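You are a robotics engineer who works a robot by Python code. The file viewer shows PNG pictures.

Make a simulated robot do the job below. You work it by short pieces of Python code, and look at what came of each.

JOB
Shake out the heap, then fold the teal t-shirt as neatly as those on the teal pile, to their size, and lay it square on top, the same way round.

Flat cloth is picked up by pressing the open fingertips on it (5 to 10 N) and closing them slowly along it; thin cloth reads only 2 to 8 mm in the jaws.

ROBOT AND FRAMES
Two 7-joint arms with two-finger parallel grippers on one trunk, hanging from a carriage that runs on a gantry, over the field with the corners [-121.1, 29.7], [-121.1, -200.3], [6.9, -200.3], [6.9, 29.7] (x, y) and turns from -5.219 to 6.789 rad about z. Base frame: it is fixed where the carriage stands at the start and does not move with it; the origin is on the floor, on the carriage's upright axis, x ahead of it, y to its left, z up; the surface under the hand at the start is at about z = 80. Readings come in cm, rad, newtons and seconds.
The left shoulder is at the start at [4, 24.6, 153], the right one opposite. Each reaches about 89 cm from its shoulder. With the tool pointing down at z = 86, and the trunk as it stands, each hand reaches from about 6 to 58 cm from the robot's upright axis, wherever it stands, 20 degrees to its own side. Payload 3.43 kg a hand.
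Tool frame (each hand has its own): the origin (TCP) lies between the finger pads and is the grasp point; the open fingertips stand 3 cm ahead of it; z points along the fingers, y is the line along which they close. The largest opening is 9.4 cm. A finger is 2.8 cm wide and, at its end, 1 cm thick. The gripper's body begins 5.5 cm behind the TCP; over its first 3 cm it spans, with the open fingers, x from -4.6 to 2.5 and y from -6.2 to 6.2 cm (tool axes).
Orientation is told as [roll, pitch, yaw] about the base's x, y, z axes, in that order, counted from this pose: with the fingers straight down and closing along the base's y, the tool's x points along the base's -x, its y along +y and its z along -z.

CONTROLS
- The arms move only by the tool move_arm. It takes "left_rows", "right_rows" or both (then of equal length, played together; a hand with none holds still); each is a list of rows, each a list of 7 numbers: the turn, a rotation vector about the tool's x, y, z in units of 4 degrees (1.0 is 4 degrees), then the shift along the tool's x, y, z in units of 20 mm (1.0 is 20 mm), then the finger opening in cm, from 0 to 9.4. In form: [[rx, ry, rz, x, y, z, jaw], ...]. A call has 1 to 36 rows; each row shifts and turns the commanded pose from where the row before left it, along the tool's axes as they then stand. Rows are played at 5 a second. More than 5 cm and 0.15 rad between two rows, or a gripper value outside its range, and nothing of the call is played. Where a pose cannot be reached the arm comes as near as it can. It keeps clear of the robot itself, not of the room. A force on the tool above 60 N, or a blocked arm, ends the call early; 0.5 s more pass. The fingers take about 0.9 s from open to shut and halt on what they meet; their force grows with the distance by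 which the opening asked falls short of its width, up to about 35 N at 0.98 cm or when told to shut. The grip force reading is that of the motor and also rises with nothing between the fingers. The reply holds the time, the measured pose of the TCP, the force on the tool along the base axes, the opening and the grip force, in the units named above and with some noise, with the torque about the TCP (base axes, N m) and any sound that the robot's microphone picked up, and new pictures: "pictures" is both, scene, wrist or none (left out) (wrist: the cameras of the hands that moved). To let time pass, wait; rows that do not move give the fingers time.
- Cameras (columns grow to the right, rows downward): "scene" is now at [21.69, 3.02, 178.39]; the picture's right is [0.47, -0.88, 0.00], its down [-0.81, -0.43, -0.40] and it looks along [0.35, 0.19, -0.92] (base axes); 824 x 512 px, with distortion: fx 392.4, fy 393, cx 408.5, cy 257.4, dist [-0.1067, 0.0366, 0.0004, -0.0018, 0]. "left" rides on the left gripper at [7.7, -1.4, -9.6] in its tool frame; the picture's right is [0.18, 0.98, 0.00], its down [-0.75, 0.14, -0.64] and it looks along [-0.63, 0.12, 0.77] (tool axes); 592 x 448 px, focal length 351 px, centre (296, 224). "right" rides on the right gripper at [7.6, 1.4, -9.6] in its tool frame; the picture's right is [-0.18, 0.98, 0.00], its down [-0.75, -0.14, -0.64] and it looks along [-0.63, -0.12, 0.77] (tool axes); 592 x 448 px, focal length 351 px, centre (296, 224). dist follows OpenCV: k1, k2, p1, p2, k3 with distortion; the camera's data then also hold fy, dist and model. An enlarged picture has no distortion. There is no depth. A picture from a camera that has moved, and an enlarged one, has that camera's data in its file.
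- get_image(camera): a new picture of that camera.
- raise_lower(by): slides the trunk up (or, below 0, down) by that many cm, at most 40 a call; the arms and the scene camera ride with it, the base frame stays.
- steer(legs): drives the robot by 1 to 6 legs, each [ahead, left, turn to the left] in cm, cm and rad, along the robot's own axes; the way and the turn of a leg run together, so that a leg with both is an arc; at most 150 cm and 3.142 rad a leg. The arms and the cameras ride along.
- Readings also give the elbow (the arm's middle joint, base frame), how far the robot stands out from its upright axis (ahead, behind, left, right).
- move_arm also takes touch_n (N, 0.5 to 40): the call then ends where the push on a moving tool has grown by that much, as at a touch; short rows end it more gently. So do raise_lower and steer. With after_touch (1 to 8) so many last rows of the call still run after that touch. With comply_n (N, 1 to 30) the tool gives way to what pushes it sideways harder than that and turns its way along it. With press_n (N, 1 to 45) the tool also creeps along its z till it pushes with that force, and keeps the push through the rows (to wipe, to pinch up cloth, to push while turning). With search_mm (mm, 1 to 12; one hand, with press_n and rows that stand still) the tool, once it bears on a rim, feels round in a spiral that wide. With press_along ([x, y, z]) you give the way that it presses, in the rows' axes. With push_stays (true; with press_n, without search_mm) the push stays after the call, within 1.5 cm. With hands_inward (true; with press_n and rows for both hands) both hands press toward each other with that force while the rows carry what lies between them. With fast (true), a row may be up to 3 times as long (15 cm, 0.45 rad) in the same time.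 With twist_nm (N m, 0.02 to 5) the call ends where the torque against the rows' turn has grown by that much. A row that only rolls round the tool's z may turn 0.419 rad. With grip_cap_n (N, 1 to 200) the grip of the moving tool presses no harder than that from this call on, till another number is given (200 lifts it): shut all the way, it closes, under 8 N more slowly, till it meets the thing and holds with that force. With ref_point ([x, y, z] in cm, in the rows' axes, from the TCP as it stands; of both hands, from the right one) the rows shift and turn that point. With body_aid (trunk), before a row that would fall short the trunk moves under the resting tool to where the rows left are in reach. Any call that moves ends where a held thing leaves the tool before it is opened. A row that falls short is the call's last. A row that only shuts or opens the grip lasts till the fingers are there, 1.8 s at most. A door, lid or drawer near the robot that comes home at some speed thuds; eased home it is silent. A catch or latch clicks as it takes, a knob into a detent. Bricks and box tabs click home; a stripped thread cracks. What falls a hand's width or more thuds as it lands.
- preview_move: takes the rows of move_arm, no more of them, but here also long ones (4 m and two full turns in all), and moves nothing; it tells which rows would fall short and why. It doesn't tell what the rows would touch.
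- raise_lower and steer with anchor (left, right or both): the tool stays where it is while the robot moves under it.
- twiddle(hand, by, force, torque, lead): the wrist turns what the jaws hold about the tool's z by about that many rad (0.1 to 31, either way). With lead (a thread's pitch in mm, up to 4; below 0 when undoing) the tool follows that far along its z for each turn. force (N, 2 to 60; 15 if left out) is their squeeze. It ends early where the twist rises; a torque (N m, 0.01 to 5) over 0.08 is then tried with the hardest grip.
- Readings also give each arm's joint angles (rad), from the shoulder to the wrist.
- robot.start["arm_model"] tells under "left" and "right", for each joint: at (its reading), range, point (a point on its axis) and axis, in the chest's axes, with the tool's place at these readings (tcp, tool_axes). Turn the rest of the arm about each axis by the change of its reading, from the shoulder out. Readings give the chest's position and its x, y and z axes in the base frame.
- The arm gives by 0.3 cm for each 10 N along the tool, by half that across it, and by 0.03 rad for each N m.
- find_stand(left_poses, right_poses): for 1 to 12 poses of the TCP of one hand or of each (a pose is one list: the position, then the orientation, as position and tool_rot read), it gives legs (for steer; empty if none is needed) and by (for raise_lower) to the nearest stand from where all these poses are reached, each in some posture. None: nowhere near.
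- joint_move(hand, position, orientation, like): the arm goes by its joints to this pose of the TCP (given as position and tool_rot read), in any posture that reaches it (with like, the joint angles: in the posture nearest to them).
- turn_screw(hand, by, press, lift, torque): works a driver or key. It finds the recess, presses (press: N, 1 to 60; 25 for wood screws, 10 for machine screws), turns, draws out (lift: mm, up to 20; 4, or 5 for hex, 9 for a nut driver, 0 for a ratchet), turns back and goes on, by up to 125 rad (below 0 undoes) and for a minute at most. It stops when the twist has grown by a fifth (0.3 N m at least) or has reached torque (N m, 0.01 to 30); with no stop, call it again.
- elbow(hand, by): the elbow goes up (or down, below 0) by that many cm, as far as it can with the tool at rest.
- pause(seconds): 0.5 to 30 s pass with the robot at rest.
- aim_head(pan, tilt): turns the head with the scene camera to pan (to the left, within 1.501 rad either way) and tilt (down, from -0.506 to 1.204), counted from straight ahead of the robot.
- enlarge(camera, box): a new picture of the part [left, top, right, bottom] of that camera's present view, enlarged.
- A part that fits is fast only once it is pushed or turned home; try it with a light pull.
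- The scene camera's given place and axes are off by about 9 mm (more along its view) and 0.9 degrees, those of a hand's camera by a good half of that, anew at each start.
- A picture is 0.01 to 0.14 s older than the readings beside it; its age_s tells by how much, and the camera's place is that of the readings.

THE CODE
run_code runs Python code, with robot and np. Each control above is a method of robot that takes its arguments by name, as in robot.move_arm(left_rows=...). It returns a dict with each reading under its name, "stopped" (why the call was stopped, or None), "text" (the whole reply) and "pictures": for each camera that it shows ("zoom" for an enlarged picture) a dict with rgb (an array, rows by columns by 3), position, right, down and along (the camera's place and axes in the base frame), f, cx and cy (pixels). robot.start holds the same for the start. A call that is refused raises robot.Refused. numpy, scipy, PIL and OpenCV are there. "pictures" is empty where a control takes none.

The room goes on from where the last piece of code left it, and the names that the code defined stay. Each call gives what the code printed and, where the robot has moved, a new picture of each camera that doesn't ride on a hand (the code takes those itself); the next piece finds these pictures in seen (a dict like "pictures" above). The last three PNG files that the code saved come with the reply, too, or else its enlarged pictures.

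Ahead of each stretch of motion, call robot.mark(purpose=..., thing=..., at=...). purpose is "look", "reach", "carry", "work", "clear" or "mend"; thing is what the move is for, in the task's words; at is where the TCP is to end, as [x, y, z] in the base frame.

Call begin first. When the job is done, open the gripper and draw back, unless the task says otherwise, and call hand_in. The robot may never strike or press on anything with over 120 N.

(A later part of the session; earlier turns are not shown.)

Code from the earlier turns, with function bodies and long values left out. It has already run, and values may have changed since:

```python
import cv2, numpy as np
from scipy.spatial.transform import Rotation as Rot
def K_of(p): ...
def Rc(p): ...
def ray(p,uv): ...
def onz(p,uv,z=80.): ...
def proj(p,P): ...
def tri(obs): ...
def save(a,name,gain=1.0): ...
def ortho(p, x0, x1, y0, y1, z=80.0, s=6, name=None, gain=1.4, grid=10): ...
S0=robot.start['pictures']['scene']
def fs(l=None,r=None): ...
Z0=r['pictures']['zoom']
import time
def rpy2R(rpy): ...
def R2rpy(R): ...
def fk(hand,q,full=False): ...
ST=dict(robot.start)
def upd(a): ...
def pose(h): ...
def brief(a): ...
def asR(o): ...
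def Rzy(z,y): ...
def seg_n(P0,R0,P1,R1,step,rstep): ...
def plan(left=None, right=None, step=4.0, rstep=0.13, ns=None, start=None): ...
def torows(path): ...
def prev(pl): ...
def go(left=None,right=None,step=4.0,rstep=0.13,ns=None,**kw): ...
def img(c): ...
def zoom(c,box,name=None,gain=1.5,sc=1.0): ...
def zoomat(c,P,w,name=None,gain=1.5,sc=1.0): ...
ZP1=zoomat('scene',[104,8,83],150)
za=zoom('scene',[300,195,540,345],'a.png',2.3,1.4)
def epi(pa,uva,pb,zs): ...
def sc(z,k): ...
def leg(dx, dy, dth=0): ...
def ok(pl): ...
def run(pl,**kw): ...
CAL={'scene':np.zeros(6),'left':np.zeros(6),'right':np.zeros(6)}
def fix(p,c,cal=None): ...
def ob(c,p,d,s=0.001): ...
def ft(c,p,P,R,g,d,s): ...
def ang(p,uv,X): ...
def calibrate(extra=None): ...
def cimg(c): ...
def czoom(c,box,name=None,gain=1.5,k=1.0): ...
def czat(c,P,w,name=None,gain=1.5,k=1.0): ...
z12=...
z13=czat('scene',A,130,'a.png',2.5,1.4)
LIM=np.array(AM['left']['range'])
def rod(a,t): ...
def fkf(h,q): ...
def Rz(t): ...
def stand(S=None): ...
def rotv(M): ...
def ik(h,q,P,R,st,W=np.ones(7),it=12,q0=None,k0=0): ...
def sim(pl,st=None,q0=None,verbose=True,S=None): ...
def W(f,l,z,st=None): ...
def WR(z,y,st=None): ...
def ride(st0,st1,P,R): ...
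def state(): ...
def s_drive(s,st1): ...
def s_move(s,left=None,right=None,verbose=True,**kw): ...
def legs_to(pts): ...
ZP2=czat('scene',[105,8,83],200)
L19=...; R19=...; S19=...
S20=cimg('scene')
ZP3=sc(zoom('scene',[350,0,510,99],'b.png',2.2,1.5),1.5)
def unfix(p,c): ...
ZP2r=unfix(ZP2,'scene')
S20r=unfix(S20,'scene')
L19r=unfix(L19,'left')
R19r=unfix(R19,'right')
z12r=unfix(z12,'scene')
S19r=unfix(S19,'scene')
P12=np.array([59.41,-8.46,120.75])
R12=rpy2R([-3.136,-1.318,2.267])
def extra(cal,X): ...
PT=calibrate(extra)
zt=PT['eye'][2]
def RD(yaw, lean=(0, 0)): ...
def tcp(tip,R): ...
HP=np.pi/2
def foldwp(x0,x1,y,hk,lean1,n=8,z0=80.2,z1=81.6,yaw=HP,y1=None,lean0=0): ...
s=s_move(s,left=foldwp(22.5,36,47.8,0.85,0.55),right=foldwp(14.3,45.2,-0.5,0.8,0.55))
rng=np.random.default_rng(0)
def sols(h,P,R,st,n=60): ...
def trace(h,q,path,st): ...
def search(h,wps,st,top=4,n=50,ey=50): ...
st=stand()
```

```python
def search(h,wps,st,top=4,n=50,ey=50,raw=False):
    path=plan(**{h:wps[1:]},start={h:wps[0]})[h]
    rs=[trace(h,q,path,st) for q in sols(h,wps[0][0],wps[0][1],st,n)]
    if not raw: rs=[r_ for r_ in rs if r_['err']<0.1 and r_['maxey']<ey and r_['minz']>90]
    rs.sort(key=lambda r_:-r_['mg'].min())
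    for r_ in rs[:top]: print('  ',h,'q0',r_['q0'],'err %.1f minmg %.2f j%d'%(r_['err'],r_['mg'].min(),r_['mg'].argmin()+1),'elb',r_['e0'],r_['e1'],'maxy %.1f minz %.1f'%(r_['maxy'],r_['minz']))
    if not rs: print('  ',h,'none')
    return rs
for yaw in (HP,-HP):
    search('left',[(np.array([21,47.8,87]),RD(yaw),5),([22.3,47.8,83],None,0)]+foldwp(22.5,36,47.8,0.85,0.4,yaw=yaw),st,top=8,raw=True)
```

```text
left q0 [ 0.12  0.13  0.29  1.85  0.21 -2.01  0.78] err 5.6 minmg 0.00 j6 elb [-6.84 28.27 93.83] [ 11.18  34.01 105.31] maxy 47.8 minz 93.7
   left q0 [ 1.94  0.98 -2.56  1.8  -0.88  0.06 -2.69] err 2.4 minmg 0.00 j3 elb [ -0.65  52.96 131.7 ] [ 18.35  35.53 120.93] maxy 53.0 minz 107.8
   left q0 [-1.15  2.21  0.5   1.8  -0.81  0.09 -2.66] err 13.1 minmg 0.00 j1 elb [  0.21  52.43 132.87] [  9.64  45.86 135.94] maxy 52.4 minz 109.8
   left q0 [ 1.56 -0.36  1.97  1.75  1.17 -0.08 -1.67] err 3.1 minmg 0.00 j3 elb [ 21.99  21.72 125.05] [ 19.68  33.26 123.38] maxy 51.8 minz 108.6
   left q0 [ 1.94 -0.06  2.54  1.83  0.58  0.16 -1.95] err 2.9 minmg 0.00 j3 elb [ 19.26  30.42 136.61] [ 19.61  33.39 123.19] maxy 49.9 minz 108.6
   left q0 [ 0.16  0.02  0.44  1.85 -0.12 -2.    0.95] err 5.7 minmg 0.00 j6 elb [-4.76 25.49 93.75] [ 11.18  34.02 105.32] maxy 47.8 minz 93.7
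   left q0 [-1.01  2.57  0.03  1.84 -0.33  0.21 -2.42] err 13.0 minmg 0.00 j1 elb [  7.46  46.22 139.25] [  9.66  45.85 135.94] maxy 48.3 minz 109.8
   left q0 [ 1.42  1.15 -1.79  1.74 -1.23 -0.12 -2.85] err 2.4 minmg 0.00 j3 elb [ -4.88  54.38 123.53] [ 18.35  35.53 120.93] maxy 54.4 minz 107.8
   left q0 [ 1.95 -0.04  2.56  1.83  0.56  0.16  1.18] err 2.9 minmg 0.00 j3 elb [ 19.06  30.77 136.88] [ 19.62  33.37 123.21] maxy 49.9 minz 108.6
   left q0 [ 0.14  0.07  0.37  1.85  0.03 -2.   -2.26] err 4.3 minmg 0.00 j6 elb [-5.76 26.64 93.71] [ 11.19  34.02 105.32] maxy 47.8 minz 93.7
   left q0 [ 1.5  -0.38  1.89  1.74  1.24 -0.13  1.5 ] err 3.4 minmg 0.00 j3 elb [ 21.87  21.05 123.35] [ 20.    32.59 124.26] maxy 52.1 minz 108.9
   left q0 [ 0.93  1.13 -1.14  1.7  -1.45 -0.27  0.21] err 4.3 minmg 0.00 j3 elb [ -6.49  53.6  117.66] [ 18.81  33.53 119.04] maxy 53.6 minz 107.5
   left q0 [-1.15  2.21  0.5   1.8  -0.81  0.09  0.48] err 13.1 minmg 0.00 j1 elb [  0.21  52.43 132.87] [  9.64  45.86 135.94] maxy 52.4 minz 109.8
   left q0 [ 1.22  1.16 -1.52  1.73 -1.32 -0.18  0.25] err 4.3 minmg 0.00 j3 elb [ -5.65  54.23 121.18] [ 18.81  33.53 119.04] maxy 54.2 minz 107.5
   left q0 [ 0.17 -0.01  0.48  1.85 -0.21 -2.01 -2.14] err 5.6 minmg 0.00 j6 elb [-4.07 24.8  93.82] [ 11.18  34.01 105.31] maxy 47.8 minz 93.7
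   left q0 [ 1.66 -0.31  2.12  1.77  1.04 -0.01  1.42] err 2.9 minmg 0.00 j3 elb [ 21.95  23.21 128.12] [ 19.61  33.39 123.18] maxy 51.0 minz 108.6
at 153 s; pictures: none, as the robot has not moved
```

```python
import itertools
SEED={'left':[np.array([0.2,0.2,0,1.5,0,-1.7,0.]),np.array([0.7,0.6,-0.8,1.5,-0.9,-0.8,0.])],'right':[np.array([0.2,0.2,0,1.5,0,-1.7,0.]),np.array([0.7,0.6,-0.8,1.5,-0.9,-0.8,0.]),np.array([1.2,0.4,-1.6,1.8,-1.1,-0.5,0.])]}
def best_arm(h,keys,st,ey=48,seeds=None):
    sh=np.array(st[:3])+Rz(st[3])@[4,24.62 if h=='left' else -24.62,0]
    for P_,R_,_ in keys:
        d=np.linalg.norm(np.array(P_)-19*R_[:,2]-sh)
        if d>69.3 or d<29: return None
    best=None
    for s0 in (seeds or SEED[h]):
        q=s0.copy(); _,r_,_,_=fkf(h,q); M=r_.T@Rz(st[3]).T@keys[0][1]
        a=np.arctan2(M[1,0],M[0,0]); q[6]=np.clip(q[6]+(-a if h=='left' else -a)*np.sign(fkf(h,q)[3][6]@(-r_[:,2])),-2.9,2.9)
        q,ep,er,_=ik(h,q,np.array(keys[0][0],float),keys[0][1],st,it=30)
        if ep>0.1: continue
        t=trace(h,q,keys,st)
        if t['err']>0.1: continue
        t['score']=min(t['mg'].min(),0.3,(ey+3-t['maxey'])/15,(t['minz']-88)/20)
        if best is None or t['score']>best['score']: best=t
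    return best
def keysfold(x0,x1,y,hk,lean,yaw):
    sg=np.sign(x1-x0); f=foldwp(x0,x1,y,hk,lean,n=4,yaw=yaw)
    return [(np.array([x0-sg*1.5,y,87]),RD(yaw),5),(np.array([x0,y,83]),RD(yaw),0)]+f+[(f[-1][0]-6*f[-1][1][:,2],f[-1][1],3)]
def stands(KL,KR,xs,ys,zs,hs,near=0,top=6):
    out=[]
    for st_ in itertools.product(xs,ys,zs,hs):
        if near and min(np.hypot(*(k[0][:2]-np.array(st_[:2]))) for k in KL+KR)<near: continue
        l=best_arm('left',KL,st_) if KL else None
        if KL and (l is None or l['score']<0.03): continue
        r_=best_arm('right',KR,st_) if KR else None
        if KR and r_ is None: continue
        out.append((min(t['score'] for t in(l,r_) if t),st_,l,r_))
    out.sort(key=lambda o:-o[0])
    for sc_,st_,l,r_ in out[:top]:
        print('%.2f'%sc_,st_,*[f"\n     {n} {t['q0']} -> {t['q1']} elb {t['e0']} {t['e1']}" for n,t in(('L',l),('R',r_)) if t])
    return out
t0=time.time()
KL=keysfold(22.5,36,47.8,.85,.35,HP); KR=keysfold(14.3,45.2,-.5,.8,.35,HP)
o1=stands(KL,KR,[-9,-4,1],[0,6,12,18],[131,137,143],[-0.2,0.05,0.3,0.55],near=18)
print(time.time()-t0)
KL2=keysfold(64.2,50.8,48.8,.85,-.35,HP); KR2=keysfold(71.5,45,-1,.8,-.35,HP)
o2=stands(KL2,KR2,[6.6],[0,6,12,18,22],[119,124,129,134],[-0.15,0,0.15,0.3,0.45])
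```

```text
0.19 (-4, 12, 143, 0.3) 
     L [-0.26 -0.02  0.07  1.82  0.02 -1.56  1.19] -> [ 0.49 -0.01 -0.17  0.99  0.07 -1.82  1.34] elb [-12.63  34.7  109.44] [ 10.51  41.49 114.51] 
     R [ 0.77  0.72 -2.01  2.12 -0.9  -1.    1.47] -> [ 1.16  0.52 -1.78  1.   -1.28  0.17  0.78] elb [ 30.22 -24.46 122.42] [ 38.14 -15.56 130.08]
0.17 (-4, 18, 143, 0.3) 
     L [-0.3   0.04 -0.13  1.86  0.06 -1.55  1.35] -> [ 0.45 -0.07 -0.24  1.04  0.08 -1.84  1.42] elb [-14.5   41.51 109.74] [  9.95  44.93 113.86] 
     R [ 0.72  0.97 -2.07  2.18 -0.56 -0.99  1.07] -> [ 1.16  0.65 -1.8   1.06 -1.26  0.17  0.72] elb [ 27.4  -25.68 125.97] [ 37.46 -13.78 130.88]
0.17 (-4, 6, 143, 0.3) 
     L [-0.17 -0.04  0.25  1.75 -0.03 -1.57  1.05] -> [ 0.55  0.05 -0.1   0.89  0.05 -1.77  1.26] elb [ -9.95  29.18 109.11] [ 11.54  38.17 115.78] 
     R [ 0.81  0.49 -1.99  2.03 -1.11 -0.94  1.76] -> [ 1.16  0.37 -1.77  0.88 -1.3   0.18  0.82] elb [ 31.82 -22.72 120.51] [ 38.28 -16.41 129.39]
0.10 (1, 18, 143, 0.3) 
     L [-0.45  0.04 -0.09  1.96  0.05 -1.52  1.32] -> [ 0.28 -0.02 -0.25  1.29  0.08 -1.91  1.42] elb [-14.08  40.23 111.12] [  9.61  44.97 111.27] 
     R [ 0.75  0.88 -2.27  2.2  -0.34 -1.1   1.04] -> [ 1.19  0.76 -1.89  1.35 -1.17  0.13  0.89] elb [ 33.13 -23.6  124.45] [ 41.67 -17.24 132.18]
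0.08 (-4, 18, 143, 0.05) 
     L [-0.48 -0.08  0.15  1.99 -0.   -1.5   1.35] -> [ 0.23  0.04  0.01  1.34  0.04 -1.92  1.46] elb [-13.95  39.92 111.58] [  9.56  44.83 110.8 ] 
     R [ 0.8   0.82 -1.97  2.1  -0.87 -0.91  1.1 ] -> [ 1.15  0.02 -1.95  0.27 -1.39  0.36  0.34] elb [ 19.75 -28.17 124.55] [ 31.58  -2.73 128.06]
0.07 (-4, 12, 143, 0.05) 
     L [-0.39 -0.17  0.39  1.95 -0.06 -1.52  1.16] -> [ 0.26  0.1   0.1   1.3   0.02 -1.91  1.36] elb [-11.16  31.8  110.85] [ 10.1   41.09 111.21] 
     R [ 0.83  0.58 -1.97  2.04 -1.06 -0.9   1.39] -> [ 1.17 -0.11 -2.27  0.29 -1.27  0.66  0.57] elb [ 23.26 -27.46 121.9 ] [ 30.88  -4.71 128.19]
2.609269618988037
0.22 (6.6, 22, 134, 0.15) 
     L [ 0.64 -0.07 -0.1   0.94  0.06 -1.58  1.49] -> [-0.12 -0.01 -0.09  2.    0.07 -1.53  1.44] elb [ 29.57  47.49 108.67] [  5.94  46.06 100.01] 
     R [ 1.3   0.34 -1.84  0.52 -1.16  0.17  0.4 ] -> [ 1.04  1.18 -1.77  2.3  -0.92 -0.91  1.01] elb [ 46.63  -5.37 124.25] [ 31.94 -29.52 125.47]
0.20 (6.6, 18, 134, 0.15) 
     L [ 0.65 -0.03 -0.04  0.93  0.04 -1.58  1.44] -> [-0.1  -0.09  0.07  1.98 -0.   -1.53  1.33] elb [ 29.75  45.11 108.92] [  6.91  40.02 100.11] 
     R [ 1.29  0.25 -1.84  0.48 -1.17  0.17  0.44] -> [ 1.05  1.   -1.74  2.27 -1.13 -0.94  1.25] elb [ 46.76  -6.51 124.04] [ 35.81 -29.73 123.17]
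0.20 (6.6, 18, 134, 0) 
     L [ 0.5   0.05  0.1   1.15 -0.01 -1.66  1.47] -> [-0.18 -0.17  0.28  2.08 -0.08 -1.53  1.32] elb [ 29.67  44.77 105.91] [  7.48  37.84 100.46] 
     R [ 0.83 -0.07 -0.06  0.61  0.04 -1.45 -1.52] -> [-0.34  0.27 -0.34  2.23  0.17 -1.5  -1.31] elb [ 37.66  -4.   113.54] [  2.52 -14.81 101.98]
0.20 (6.6, 22, 134, 0) 
     L [ 0.5   0.02  0.03  1.17  0.01 -1.67  1.52] -> [-0.23 -0.06  0.09  2.1  -0.   -1.52  1.46] elb [ 29.47  47.36 105.7 ] [  5.97  44.85 100.34] 
     R [ 0.82 -0.02 -0.02  0.64  0.02 -1.46 -1.57] -> [-0.41  0.09 -0.1   2.24  0.08 -1.48 -1.51] elb [ 37.45  -1.81 113.12] [ -0.04  -5.33 101.8 ]
0.18 (6.6, 6, 134, 0.15) 
     L [ 0.76  0.1   0.11  0.74 -0.02 -1.5   1.3 ] -> [ 0.1  -0.2   0.53  1.86 -0.19 -1.57  1.06] elb [ 31.41  38.48 111.67] [ 13.55  26.6  100.93] 
     R [ 0.74 -0.09 -0.1   0.77  0.05 -1.51 -1.34] -> [-0.02  0.52 -0.84  2.19  0.23 -1.61 -0.71] elb [ 38.43 -10.62 111.16] [ 17.8  -32.17 103.39]
0.17 (6.6, 12, 134, 0.15) 
     L [ 0.69  0.03  0.04  0.86  0.01 -1.55  1.36] -> [-0.02 -0.18  0.32  1.94 -0.1  -1.55  1.17] elb [ 30.36  41.65 109.84] [  9.85  32.27 100.43] 
     R [ 0.68 -0.02 -0.03  0.88  0.03 -1.56 -1.42] -> [-0.28  0.49 -0.54  2.27  0.19 -1.53 -0.9 ] elb [ 37.49  -7.39 109.54] [ 10.72 -27.08 103.83]
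at 153 s; pictures: none, as the robot has not moved
```

```python
st=stand(); st1=(st[0],st[1],st[2]+15,st[3])
Ph=np.array([16,37.5,98.]); qh,ep,er,pts=ik('left',[-0.2,0,0.2,1.8,0,-1.57,1.1],Ph,RD(HP),st1,it=40); print(qh,ep,pts[3])
qa=np.array(ST['left_joint angles'])
for s_ in np.linspace(0,1,8):
    p_,r_,pts,_=fkf('left',qa+(qh-qa)*s_); T=lambda v:Rz(st1[3])@v+np.array(st1[:3]); print(T(p_),T(pts[3]),T(pts[5]))
```

```text
[-0.17 -0.05  0.24  2.09 -0.02 -1.91  1.05] 2.364352419242276e-05 [-14.21  19.69 107.81]
[ 35.83  17.69 105.95] [  8.63  43.95 126.94] [ 29.43  20.85 123.55]
[ 40.19  12.2  110.08] [  7.76  41.13 122.41] [ 29.61  17.22 125.04]
[ 43.42  11.57 114.37] [  5.92  38.04 118.15] [ 29.76  16.04 126.81]
[ 44.84  15.62 116.51] [  3.16  34.71 114.38] [ 29.78  17.46 127.95]
[ 43.33  22.64 115.07] [ -0.4   31.17 111.3 ] [ 29.17  21.17 127.66]
[ 37.92  30.07 110.25] [ -4.61  27.46 109.09] [ 27.18  26.45 125.5 ]
[ 28.46  35.49 103.76] [ -9.29  23.62 107.89] [ 22.97  32.26 121.66]
[16.  37.5 98. ] [-14.21  19.69 107.81] [ 16.    37.51 117.  ]
at 153 s; pictures: none, as the robot has not moved
```

```python
robot.mark(purpose='reach',thing='near side of the teal t-shirt',at=[21,47.8,87])
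a=brief(robot.raise_lower(by=15))
a=brief(robot.elbow(hand='left',by=-20)); print(a['left_joint angles'])
if ST['left_elbow'][1]<36:
    a=brief(robot.steer(legs=legs_to([(-4,5.5,0.3)])))
    s=state()
    s=s_move(s,left=[([26,42,100],RD(0.7),5),([21,47.8,88],RD(HP),5)],right=[([36,-6,100],RD(0.7),5),([12.6,-0.5,89],RD(HP),6)],rstep=0.14)
    s=s_move(s,left=[([22.3,47.8,83],None,0)],right=[([14,-0.5,83],None,0)])
    s=s_move(s,left=foldwp(22.5,36,47.8,0.85,0.35),right=foldwp(14.3,45.2,-0.5,0.8,0.35))
```

```text
t 155.4 stopped: None
  left [35.91, 17.51, 105.95] [0.168, -0.349, -0.922] F [2.1, -0.4, 0.2] gap 4.96 gf 0.1 elb [8.8, 43.9, 127.0]
  right [67.12, -20.05, 105.96] [0.251, -0.047, -0.672] F [1.7, -0.8, 0.4] gap 4.99 gf 0.1 elb [34.1, -31.29, 132.0]
  base [-8.67, -3.53, 0.289] chest [-8.81, -3.47, 141.69]
   ['stops so far: 1']
t 156.4 stopped: None
  left [35.98, 17.53, 106.02] [0.168, -0.351, -0.921] F [1.8, 1.0, 0.2] gap 4.96 gf 0.0 elb [7.9, 42.0, 123.4]
  right [67.13, -20.02, 105.95] [0.251, -0.047, -0.672] F [0.0, -0.9, 0.5] gap 4.99 gf 0.1 elb [34.1, -31.29, 132.0]
  base [-8.66, -3.53, 0.289] chest [-8.8, -3.46, 141.73]
   ['left hand out of reach, approached as far as the arm can: row 1', 'stops so far: 1']
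[0.878, 0.51, -0.984, 1.785, -1.457, -0.656, 1.326]
at 156 s; pictures: scene
```

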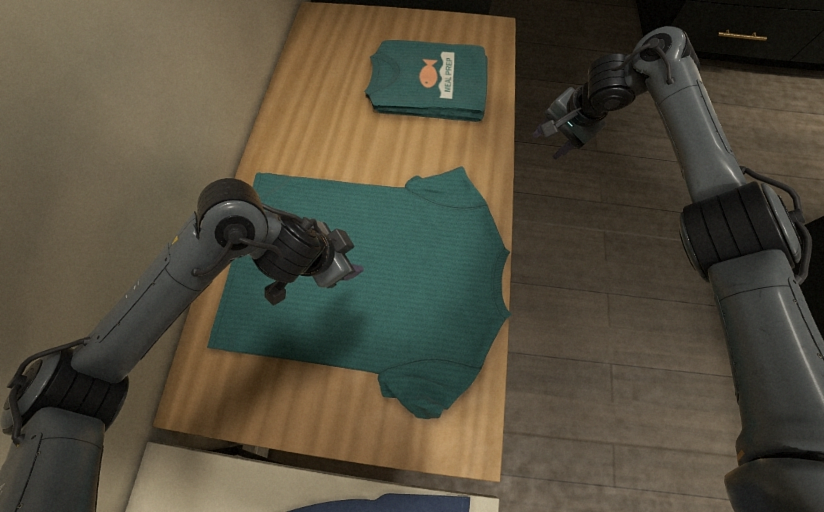

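```python
st=stand(); qa=np.array(ST['left_joint angles'])
Ph=np.array([17,37.5,96.]); qh,ep,er,pts=ik('left',[-0.2,0,0.2,1.8,0,-1.57,1.1],Ph,RD(HP),st,it=40); print(qh,ep,pts[3])
try:
    a=brief(robot.joint_move(hand='left',position=Ph.tolist(),orientation=[0,0,HP],like=qh.tolist())); print(a['left_joint angles'])
except robot.Refused as e: print('refused',e)
```

```text
[-0.15 -0.04  0.23  2.02 -0.02 -1.86  1.07] 1.0174907548640556e-05 [-13.91  19.99 107.79]
t 159.3 stopped: None
  left [16.99, 37.46, 95.95] [-0.002, 0.002, 1.574] F [-0.2, -0.8, -0.6] gap 4.96 gf 0.0 elb [-14.0, 20.1, 107.8]
  right [67.14, -20.05, 106.01] [0.251, -0.047, -0.672] F [1.4, -1.3, -0.8] gap 4.99 gf 0.1 elb [34.1, -31.29, 132.0]
  base [-8.66, -3.53, 0.289] chest [-8.8, -3.47, 141.7]
   ['stops so far: 1']
[-0.161, -0.037, 0.222, 2.021, 0.01, -1.855, 1.054]
at 159 s; pictures: scene
```

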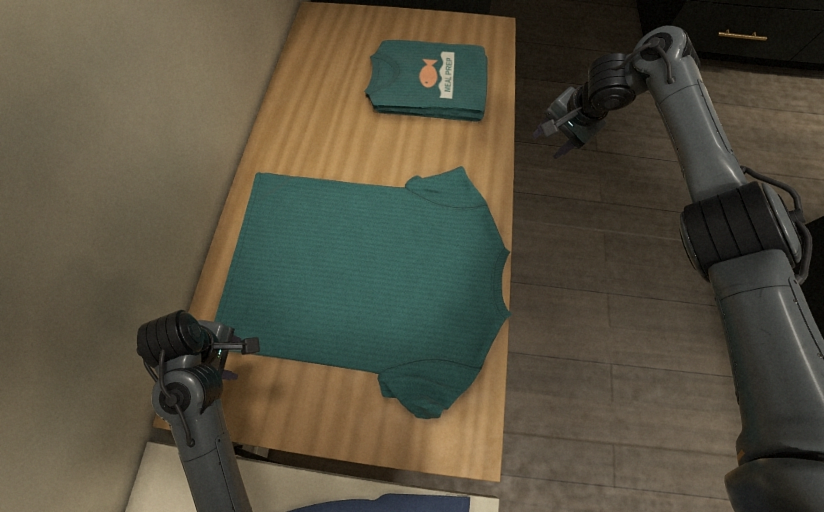

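```python
a=brief(robot.steer(legs=legs_to([(-4.5,5.0,0.29)])))
for yaw,lean in ((HP,0.35),(HP,0.5),(-HP,0.35)):
    print(yaw,lean); s=state()
    s=s_move(s,left=[(None,None,5),([21,47.8,88],RD(HP),5)],right=[([36,-6,100],RD(yaw*0.45),5),([12.6,-0.5,89],RD(yaw),6)],rstep=0.14)
    s=s_move(s,left=[([22.3,47.8,83],None,0)],right=[([14,-0.5,83],None,0)],verbose=False)
    s=s_move(s,left=foldwp(22.5,36,47.8,0.85,lean),right=foldwp(14.3,45.2,-0.5,0.8,lean,yaw=yaw))
```

```text
t 160.7 stopped: None
  left [21.34, 45.87, 95.98] [-0.002, 0.0, 1.573] F [0.5, 1.4, -1.8] gap 4.96 gf 0.0 elb [-9.7, 28.5, 107.8]
  right [71.46, -11.64, 106.02] [0.251, -0.047, -0.672] F [1.9, 0.3, -2.2] gap 4.99 gf 0.1 elb [38.5, -22.9, 132.0]
  base [-4.82, 4.83, 0.291] chest [-4.49, 4.91, 141.7]
   ['stops so far: 1']
1.5707963267948966 0.35
 left n=17 err 0.00/0.00 q [-0.15 -0.04  0.27  1.79  0.   -1.64  1.01] margin [0.99 0.36 2.3  0.5  1.46 0.15 1.94] 
     elbow [ -9.64  28.43 107.76] maxy 47.8 minz 106.5 minx -9.9
 right n=17 err 0.00/0.00 q [ 0.76  0.47 -1.83  2.09 -1.38 -0.94  1.92] margin [1.9  0.87 0.73 0.35 0.   1.07 0.6 ] 
     elbow [ 30.27 -23.66 118.23] maxy 1.7 minz 108.0 minx 30.3
 left n=16 err 0.00/0.00 q [ 0.54  0.07 -0.08  0.77  0.05 -1.65  1.24] margin [1.06 0.39 2.34 0.74 1.41 0.2  1.76] 
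     elbow [ 10.99  37.44 114.38] maxy 47.8 minz 102.2 minx -8.0
 right n=16 err 0.00/0.00 q [ 1.04  0.26 -1.66  0.67 -1.3   0.08  0.7 ] margin [1.88 0.66 0.75 0.41 0.04 1.11 1.24] 
     elbow [ 35.64 -14.65 124.53] maxy 0.4 minz 102.2 minx 29.7
1.5707963267948966 0.5
 left n=17 err 0.00/0.00 q [-0.15 -0.04  0.27  1.79  0.   -1.64  1.01] margin [0.99 0.36 2.3  0.5  1.46 0.15 1.94] 
     elbow [ -9.64  28.43 107.76] maxy 47.8 minz 106.5 minx -9.9
 right n=17 err 0.00/0.00 q [ 0.76  0.47 -1.83  2.09 -1.38 -0.94  1.92] margin [1.9  0.87 0.73 0.35 0.   1.07 0.6 ] 
     elbow [ 30.27 -23.66 118.23] maxy 1.7 minz 108.0 minx 30.3
 left n=16 err 0.01/0.00 q [ 0.86  0.04 -0.13  0.18 -0.   -1.52  1.31] margin [1.06 0.4  2.35 0.14 1.41 0.14 1.69] 
     elbow [ 18.52  38.43 121.92] maxy 47.8 minz 100.8 minx -8.0
 right n=16 err 0.00/0.00 q [ 1.08 -0.03 -2.46  0.3  -1.11  0.96  0.83] margin [1.86 0.38 0.1  0.26 0.03 1.05 1.28] 
     elbow [ 33.12  -6.55 123.71] maxy 3.8 minz 100.8 minx 29.7
-1.5707963267948966 0.35
 left n=17 err 0.00/0.00 q [-0.15 -0.04  0.27  1.79  0.   -1.64  1.01] margin [0.99 0.36 2.3  0.5  1.46 0.15 1.94] 
     elbow [ -9.64  28.43 107.76] maxy 47.8 minz 106.5 minx -9.9
 right n=17 err 6.02/0.24 q [-0.46  0.46 -0.71  2.17 -0.32 -1.53  3.  ] margin [0.6  0.01 1.56 0.33 0.   0.14 0.  ] 
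     elbow [ -1.08 -33.43 112.56] maxy -0.5 minz 108.0 minx -9.2
 left n=16 err 0.00/0.00 q [ 0.54  0.07 -0.08  0.77  0.05 -1.65  1.24] margin [1.06 0.39 2.34 0.74 1.41 0.2  1.76] 
     elbow [ 10.99  37.44 114.38] maxy 47.8 minz 102.2 minx -8.0
 right n=16 err 0.91/0.01 q [ 0.33 -0.09  0.06  1.08 -0.05 -1.75  1.9 ] margin [0.61 0.21 1.97 0.34 0.99 0.   0.07] 
     elbow [ 19.07 -10.83 110.84] maxy -0.5 minz 102.2 minx -7.8
at 161 s; pictures: scene
```

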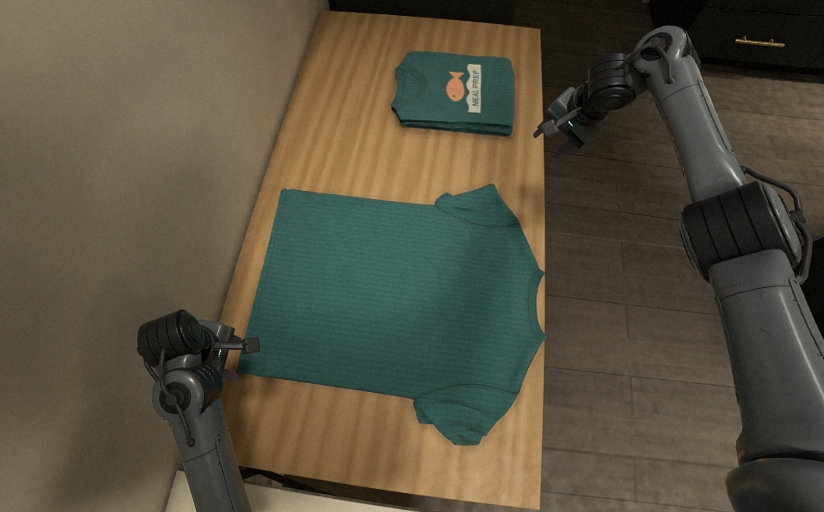

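```python
pl=plan(left=[([21,47,92],None,5),([20.3,48.2,87.5],RD(HP),5)],right=[([36,-6,100],RD(0.7),6),([12.0,-0.7,89],RD(HP),7)],rstep=0.14,step=4.6)
if ok(pl):
    a=run(pl)
    L22=cimg('left'); R22=cimg('right'); save(cv2.resize(np.hstack([L22['rgb'],R22['rgb']]),None,fx=1.3,fy=1.3),'a.png',1.6)
    ortho(L22,10,32,40,58,z=80.4,s=30,name='b.png',gain=1.6,grid=2)
    ortho(R22,2,28,-10,14,z=81,s=28,name='c.png',gain=1.6,grid=2)
```

```text
preview 17 rows: every row is in reach
t 165.4 stopped: None
  left [20.35, 48.12, 87.48] [-0.002, 0.0, 1.573] F [-0.2, -0.6, 1.1] gap 4.96 gf 0.1 elb [-9.9, 28.1, 107.8]
  right [12.02, -0.8, 88.92] [0.0, 0.0, 1.567] F [2.6, -1.2, -1.5] gap 6.97 gf 0.1 elb [34.0, -19.3, 122.1]
  base [-4.8, 4.88, 0.291] chest [-4.48, 4.93, 141.74]
   ["left joints allow a turn about the tool's z of: [5.061, -2.967]", "right joints allow a turn about the tool's z of: [1.047, -5.236]", 'stops so far: 1']
  q [-0.166, -0.052, 0.295, 1.794, 0.003, -1.618, 0.984] [0.976, 0.363, -2.107, 2.114, -1.201, -0.857, 2.032]
at 165 s; pictures: scene, a.png, b.png, c.png
```

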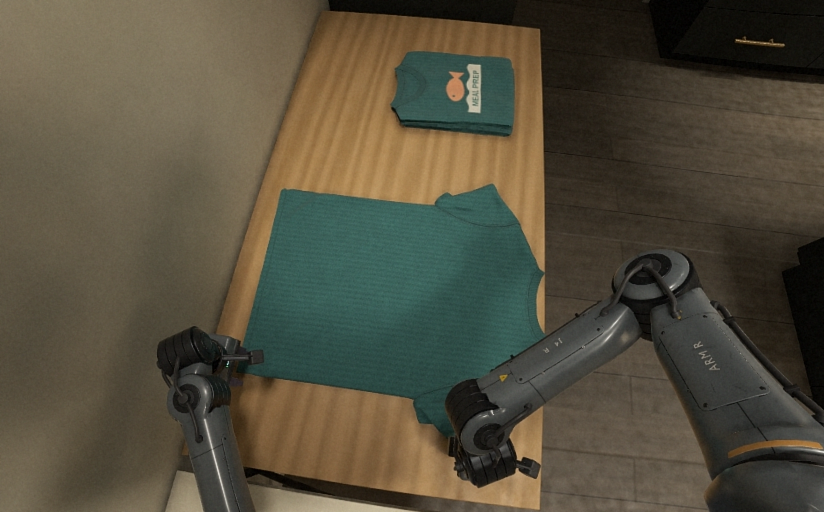

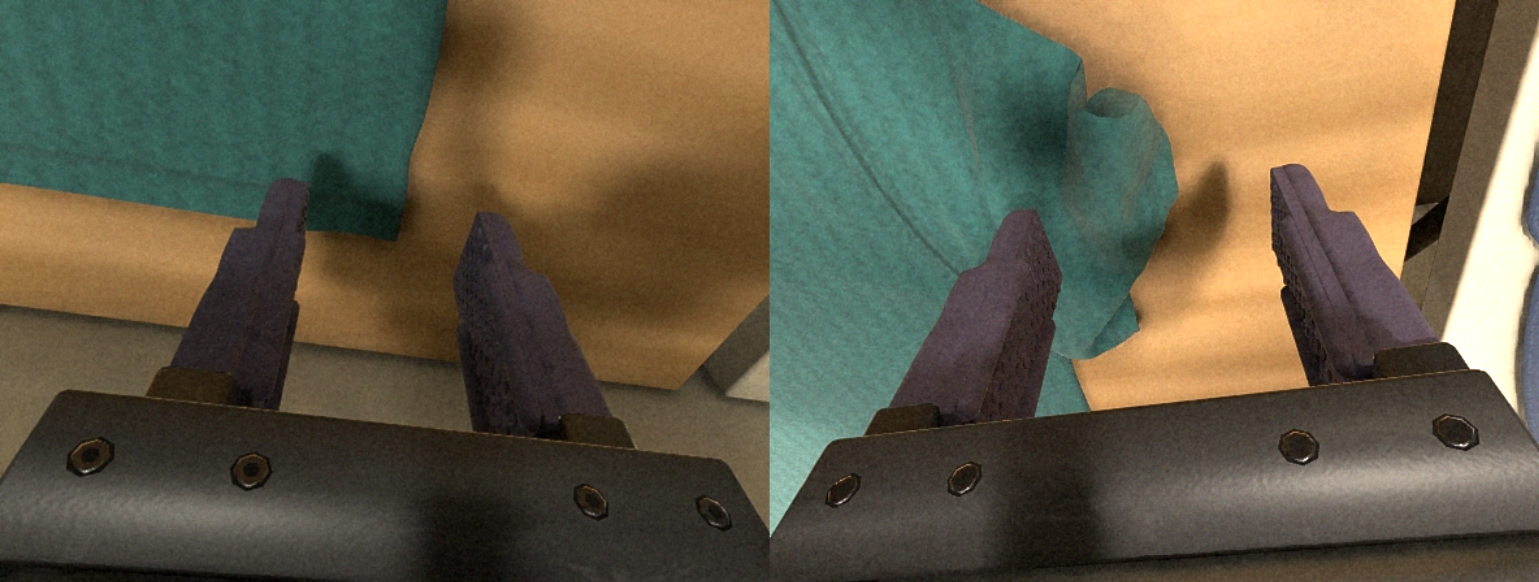

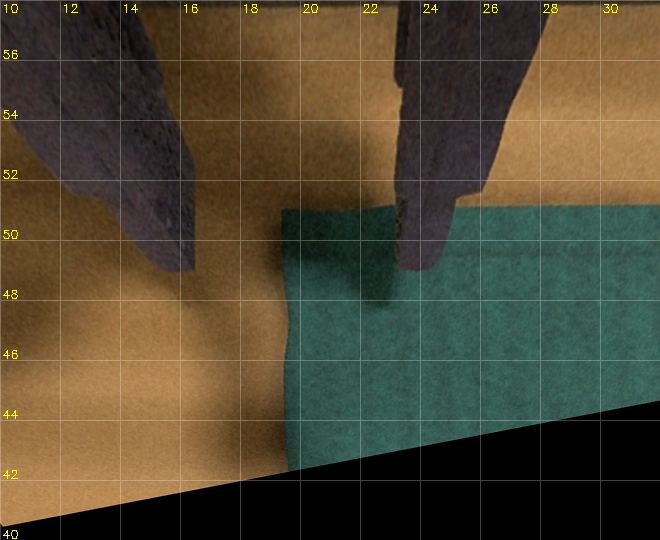

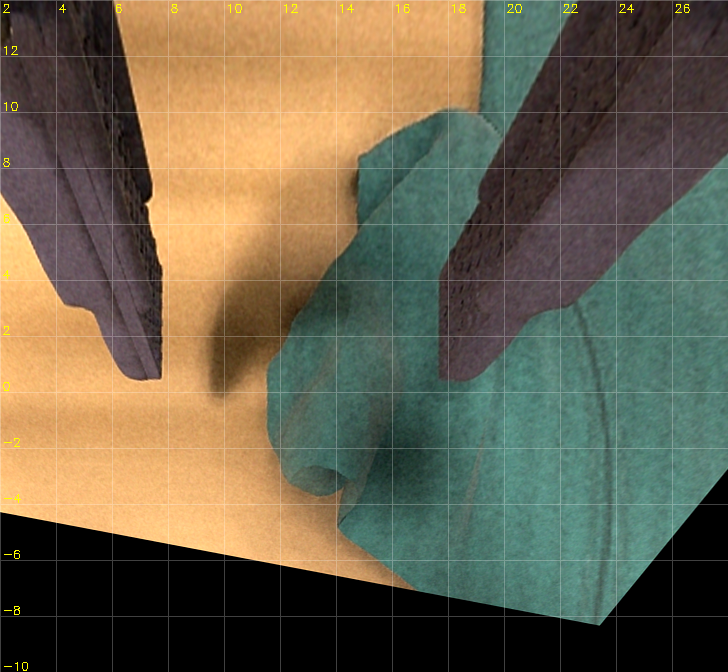

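```python
a=go(left=[([20.1,48.5,83.7],RD(HP),5)],right=[([12.8,-0.9,83.9],RD(HP),7)],ns=[3])
PL,RL=pose('left'); PR,RR=pose('right')
a=go(left=[(None,None,5),(PL+[2.25,0,0],None,0),(None,None,0)],right=[(None,None,7),(PR+[2.9,0,0],None,0),(None,None,0)],ns=[3,10,3],press_n=7)
L23=cimg('left'); R23=cimg('right'); save(cv2.resize(np.hstack([L23['rgb'],R23['rgb']]),None,fx=1.3,fy=1.3),'a.png',1.8)
```

```text
t 167.1 stopped: None
  left [20.05, 48.52, 83.77] [-0.002, 0.0, 1.573] F [-0.1, -0.3, 0.4] gap 4.96 gf 0.0 elb [-9.6, 28.2, 107.7]
  right [12.74, -0.79, 83.95] [-0.002, 0.0, 1.576] F [2.5, -1.3, 0.6] gap 6.97 gf 0.0 elb [33.1, -20.4, 120.9]
  base [-4.8, 4.88, 0.291] chest [-4.49, 4.94, 141.65]
   ["left joints allow a turn about the tool's z of: [5.934, -3.142]", "right joints allow a turn about the tool's z of: [5.061, -5.061]", 'stops so far: 1']
  q [-0.157, -0.052, 0.309, 1.686, 0.005, -1.518, 0.969] [0.93, 0.384, -2.159, 1.965, -0.974, -0.855, 1.777]
t 170.5 stopped: None
  left [22.25, 48.64, 83.23] [-0.002, -0.003, 1.571] F [-1.3, -1.0, 8.1] gap 0.56 gf 4.5 elb [-8.1, 29.4, 107.6]
  right [15.61, -0.74, 83.29] [0.003, -0.007, 1.576] F [-1.2, 0.4, 6.6] gap 0.65 gf 30.4 elb [33.8, -21.6, 122.0]
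  base [-4.8, 4.87, 0.291] chest [-4.48, 4.95, 141.66]
   ["left joints allow a turn about the tool's z of: [6.109, -2.793]", "right joints allow a turn about the tool's z of: [5.061, -4.887]", 'stops so far: 1']
  q [-0.105, -0.03, 0.272, 1.616, 0.024, -1.504, 0.988] [0.962, 0.426, -2.15, 1.929, -0.913, -0.792, 1.672]
at 172 s; pictures: scene, a.png
```

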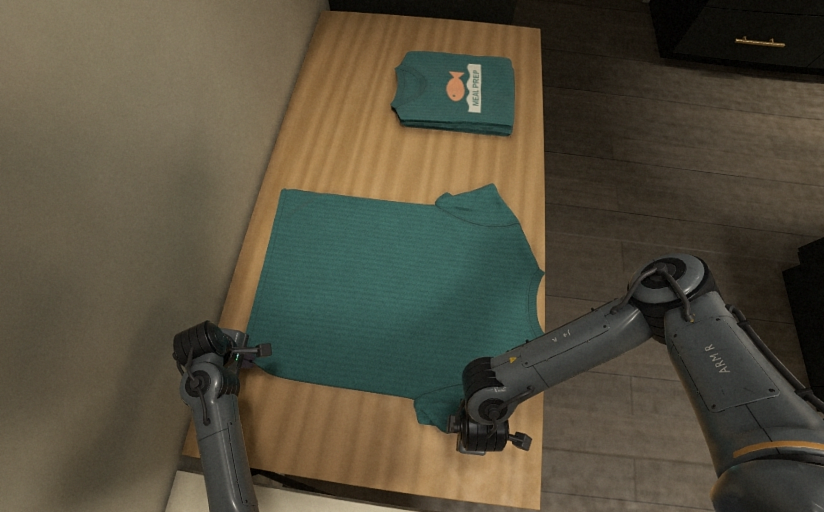

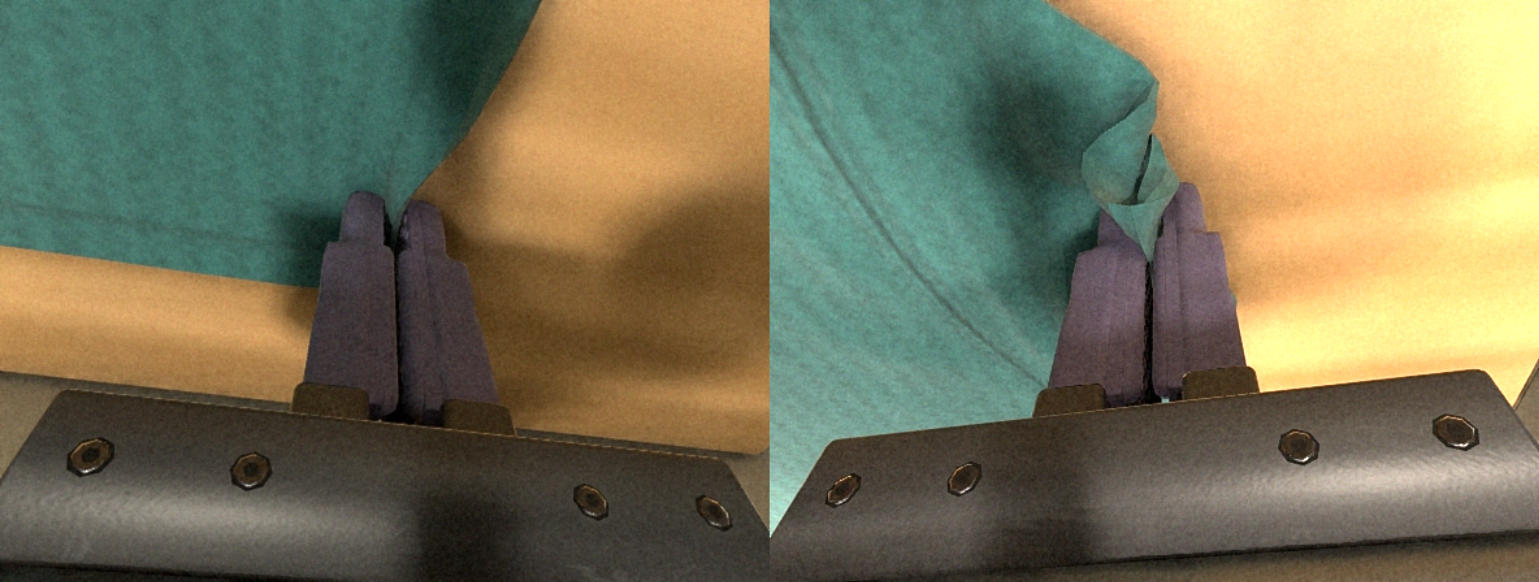

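```python
zoom('left',[235,110,365,208],'a.png',3.0,1.6)
a=robot.get_image(camera='left'); print({k:v for k,v in a.items() if k not in('pictures','text')})
```

```text
{'stopped': None, 'taken': ''}
at 176 s; pictures: a.png
```

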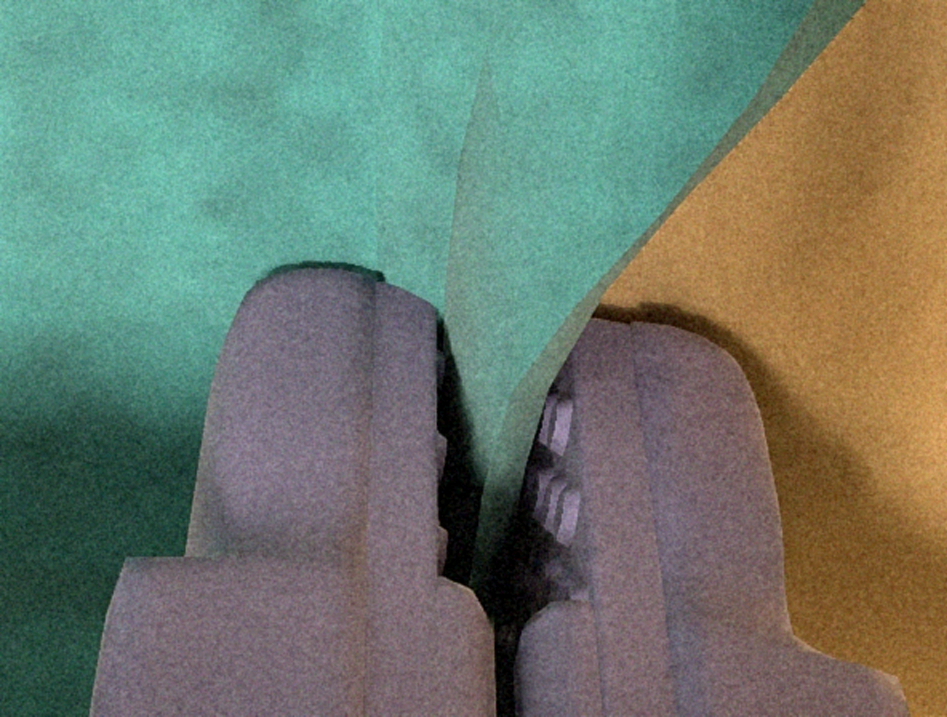

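```python
pl=plan(left=foldwp(22.4,36.0,48.5,0.82,0.35,n=12,z0=80.4,z1=82.2),right=foldwp(15.7,43.4,-0.8,0.78,0.35,n=12,z0=80.4,z1=82.6),step=3.8)
sim(pl)
if ok(pl):
    robot.mark(purpose='work',thing='teal t-shirt (fold the near side in)',at=[44.4,-0.8,85.3])
    a=run(pl)
    S24=cimg('scene'); ortho(S24,5,85,-22,58,z=81,s=12,name='b.png',gain=1.7,grid=5)
    L24=cimg('left'); R24=cimg('right'); save(cv2.resize(np.hstack([L24['rgb'],R24['rgb']]),None,fx=1.3,fy=1.3),'a.png',1.8)
```

```text
left n=12 err 0.00/0.00 q [ 0.54  0.08 -0.07  0.79  0.07 -1.67  1.22] margin [1.06 0.4  2.33 0.75 1.4  0.19 1.78] 
     elbow [ 10.89  37.74 114.34] maxy 48.5 minz 102.8 minx -7.8
 right n=12 err 0.00/0.00 q [ 1.19  0.34 -2.01  1.   -1.1   0.28  1.  ] margin [1.65 0.74 0.46 0.41 0.31 1.26 1.21] 
     elbow [ 37.7  -17.19 128.28] maxy 0.4 minz 103.2 minx 34.8
preview 12 rows: every row is in reach
t 178.7 stopped: None
  left [37.03, 48.33, 84.64] [0.354, 0.0, 1.571] F [-0.1, 1.0, 0.1] gap 0.53 gf 4.0 elb [11.1, 37.6, 114.3]
  right [44.43, -0.82, 85.16] [0.346, 0.003, 1.567] F [0.9, -1.6, 0.6] gap 0.65 gf 30.6 elb [37.4, -17.2, 127.9]
  base [-4.8, 4.88, 0.291] chest [-4.48, 4.94, 141.62]
   ["left joints allow a turn about the tool's z of: [5.061, -2.618]", "right joints allow a turn about the tool's z of: [2.269, -4.363]", 'stops so far: 1']
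  q [0.545, 0.077, -0.075, 0.778, 0.086, -1.662, 1.204] [1.178, 0.335, -1.983, 0.977, -1.115, 0.26, 0.979]
at 179 s; pictures: scene, b.png, a.png
```

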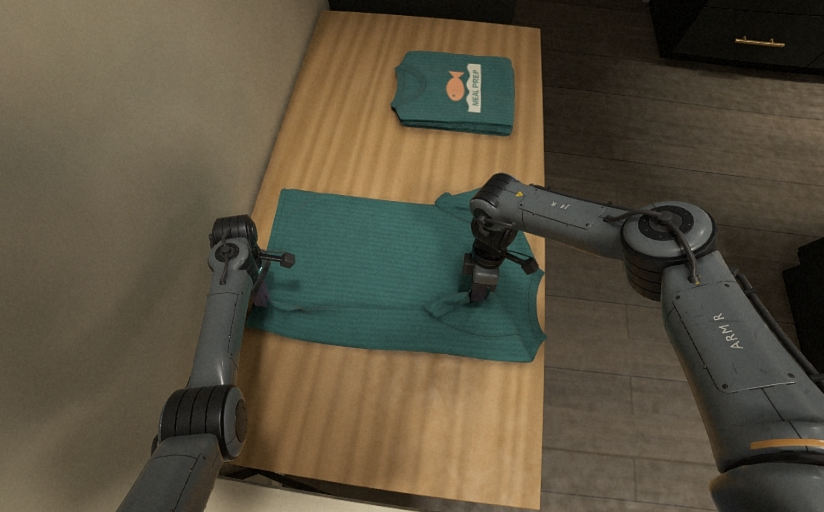

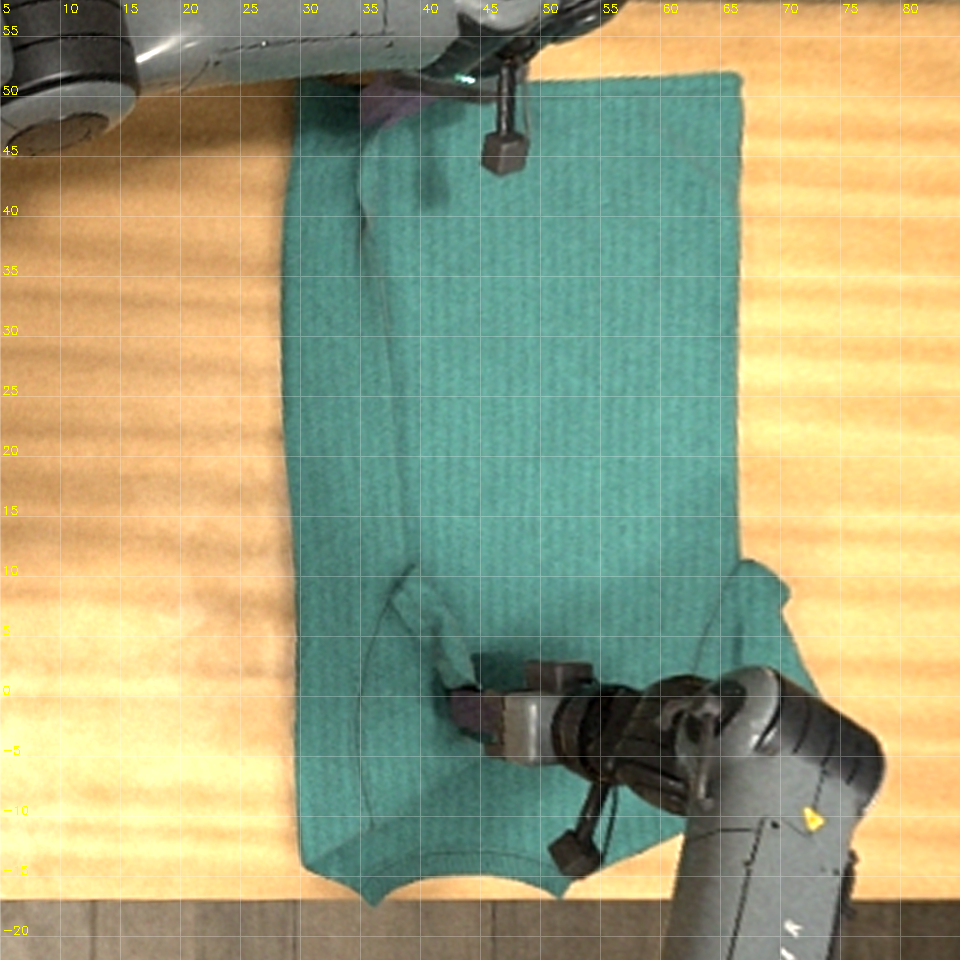

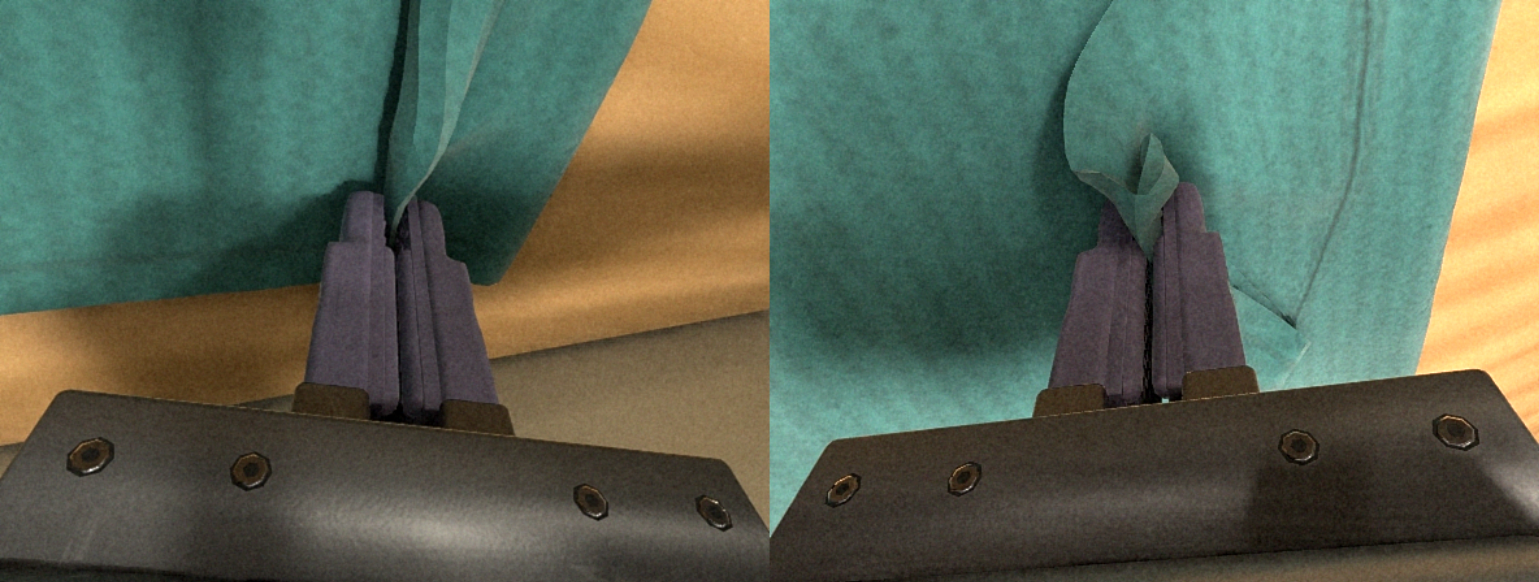

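```python
PL,RL=pose('left'); PR,RR=pose('right')
Rv=RD(HP,(0.15,0))
pl=plan(left=[(PL+[1.8,0.3,0.1],RD(HP,(0.3,0)),0),(None,None,4.5),(PL+[3.0,0,3.5],RD(HP,(0.22,0)),4.5),(PL+[3,-1,9],Rv,4.5)],right=[(PR+[1.6,0,0],None,0),(None,None,5.5),(PR+[3.2,0,3.5],RD(HP,(0.28,0)),5.5),(PR+[4,-2,10],Rv,5.5)],ns=[3,3,2,2])
sim(pl)
if ok(pl):
    robot.mark(purpose='clear',thing='teal t-shirt',at=(PR+[4,-2,10]).tolist())
    a=run(pl); time.sleep(1)
    S25=cimg('scene'); ortho(S25,5,85,-22,58,z=81,s=12,name='b.png',gain=1.7,grid=5)
    L25=cimg('left'); R25=cimg('right'); save(cv2.resize(np.hstack([L25['rgb'],R25['rgb']]),None,fx=1.3,fy=1.3),'a.png',1.8)
```

```text
left n=10 err 0.00/0.00 q [ 0.44  0.06 -0.03  1.22  0.1  -1.8   1.18] margin [1.59 0.46 2.49 0.69 1.37 0.21 1.8 ] 
     elbow [  8.33  36.38 112.38] maxy 48.6 minz 102.6 minx 8.3
 right n=10 err 0.00/0.00 q [ 1.37  0.57 -1.91  1.39 -1.17  0.05  1.11] margin [1.59 0.7  0.56 0.85 0.3  1.7  1.89] 
     elbow [ 39.02 -24.35 134.71] maxy 0.7 minz 103.0 minx 37.5
preview 10 rows: every row is in reach
t 186.9 stopped: None
  left [40.02, 47.39, 93.63] [0.148, 0.003, 1.569] F [1.3, -0.1, -0.3] gap 4.53 gf 0.1 elb [8.4, 36.4, 112.3]
  right [48.49, -2.8, 95.23] [0.148, 0.004, 1.572] F [0.7, -2.3, -1.0] gap 5.55 gf 0.1 elb [39.0, -24.1, 135.1]
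  base [-4.8, 4.88, 0.291] chest [-4.48, 4.93, 141.64]
   ["left joints allow a turn about the tool's z of: [1.222, -2.967]", "right joints allow a turn about the tool's z of: [1.92, -4.363]", 'stops so far: 1']
  q [0.438, 0.059, -0.026, 1.22, 0.108, -1.803, 1.169] [1.389, 0.56, -1.936, 1.382, -1.157, 0.065, 1.117]
at 187 s; pictures: scene, b.png, a.png
```

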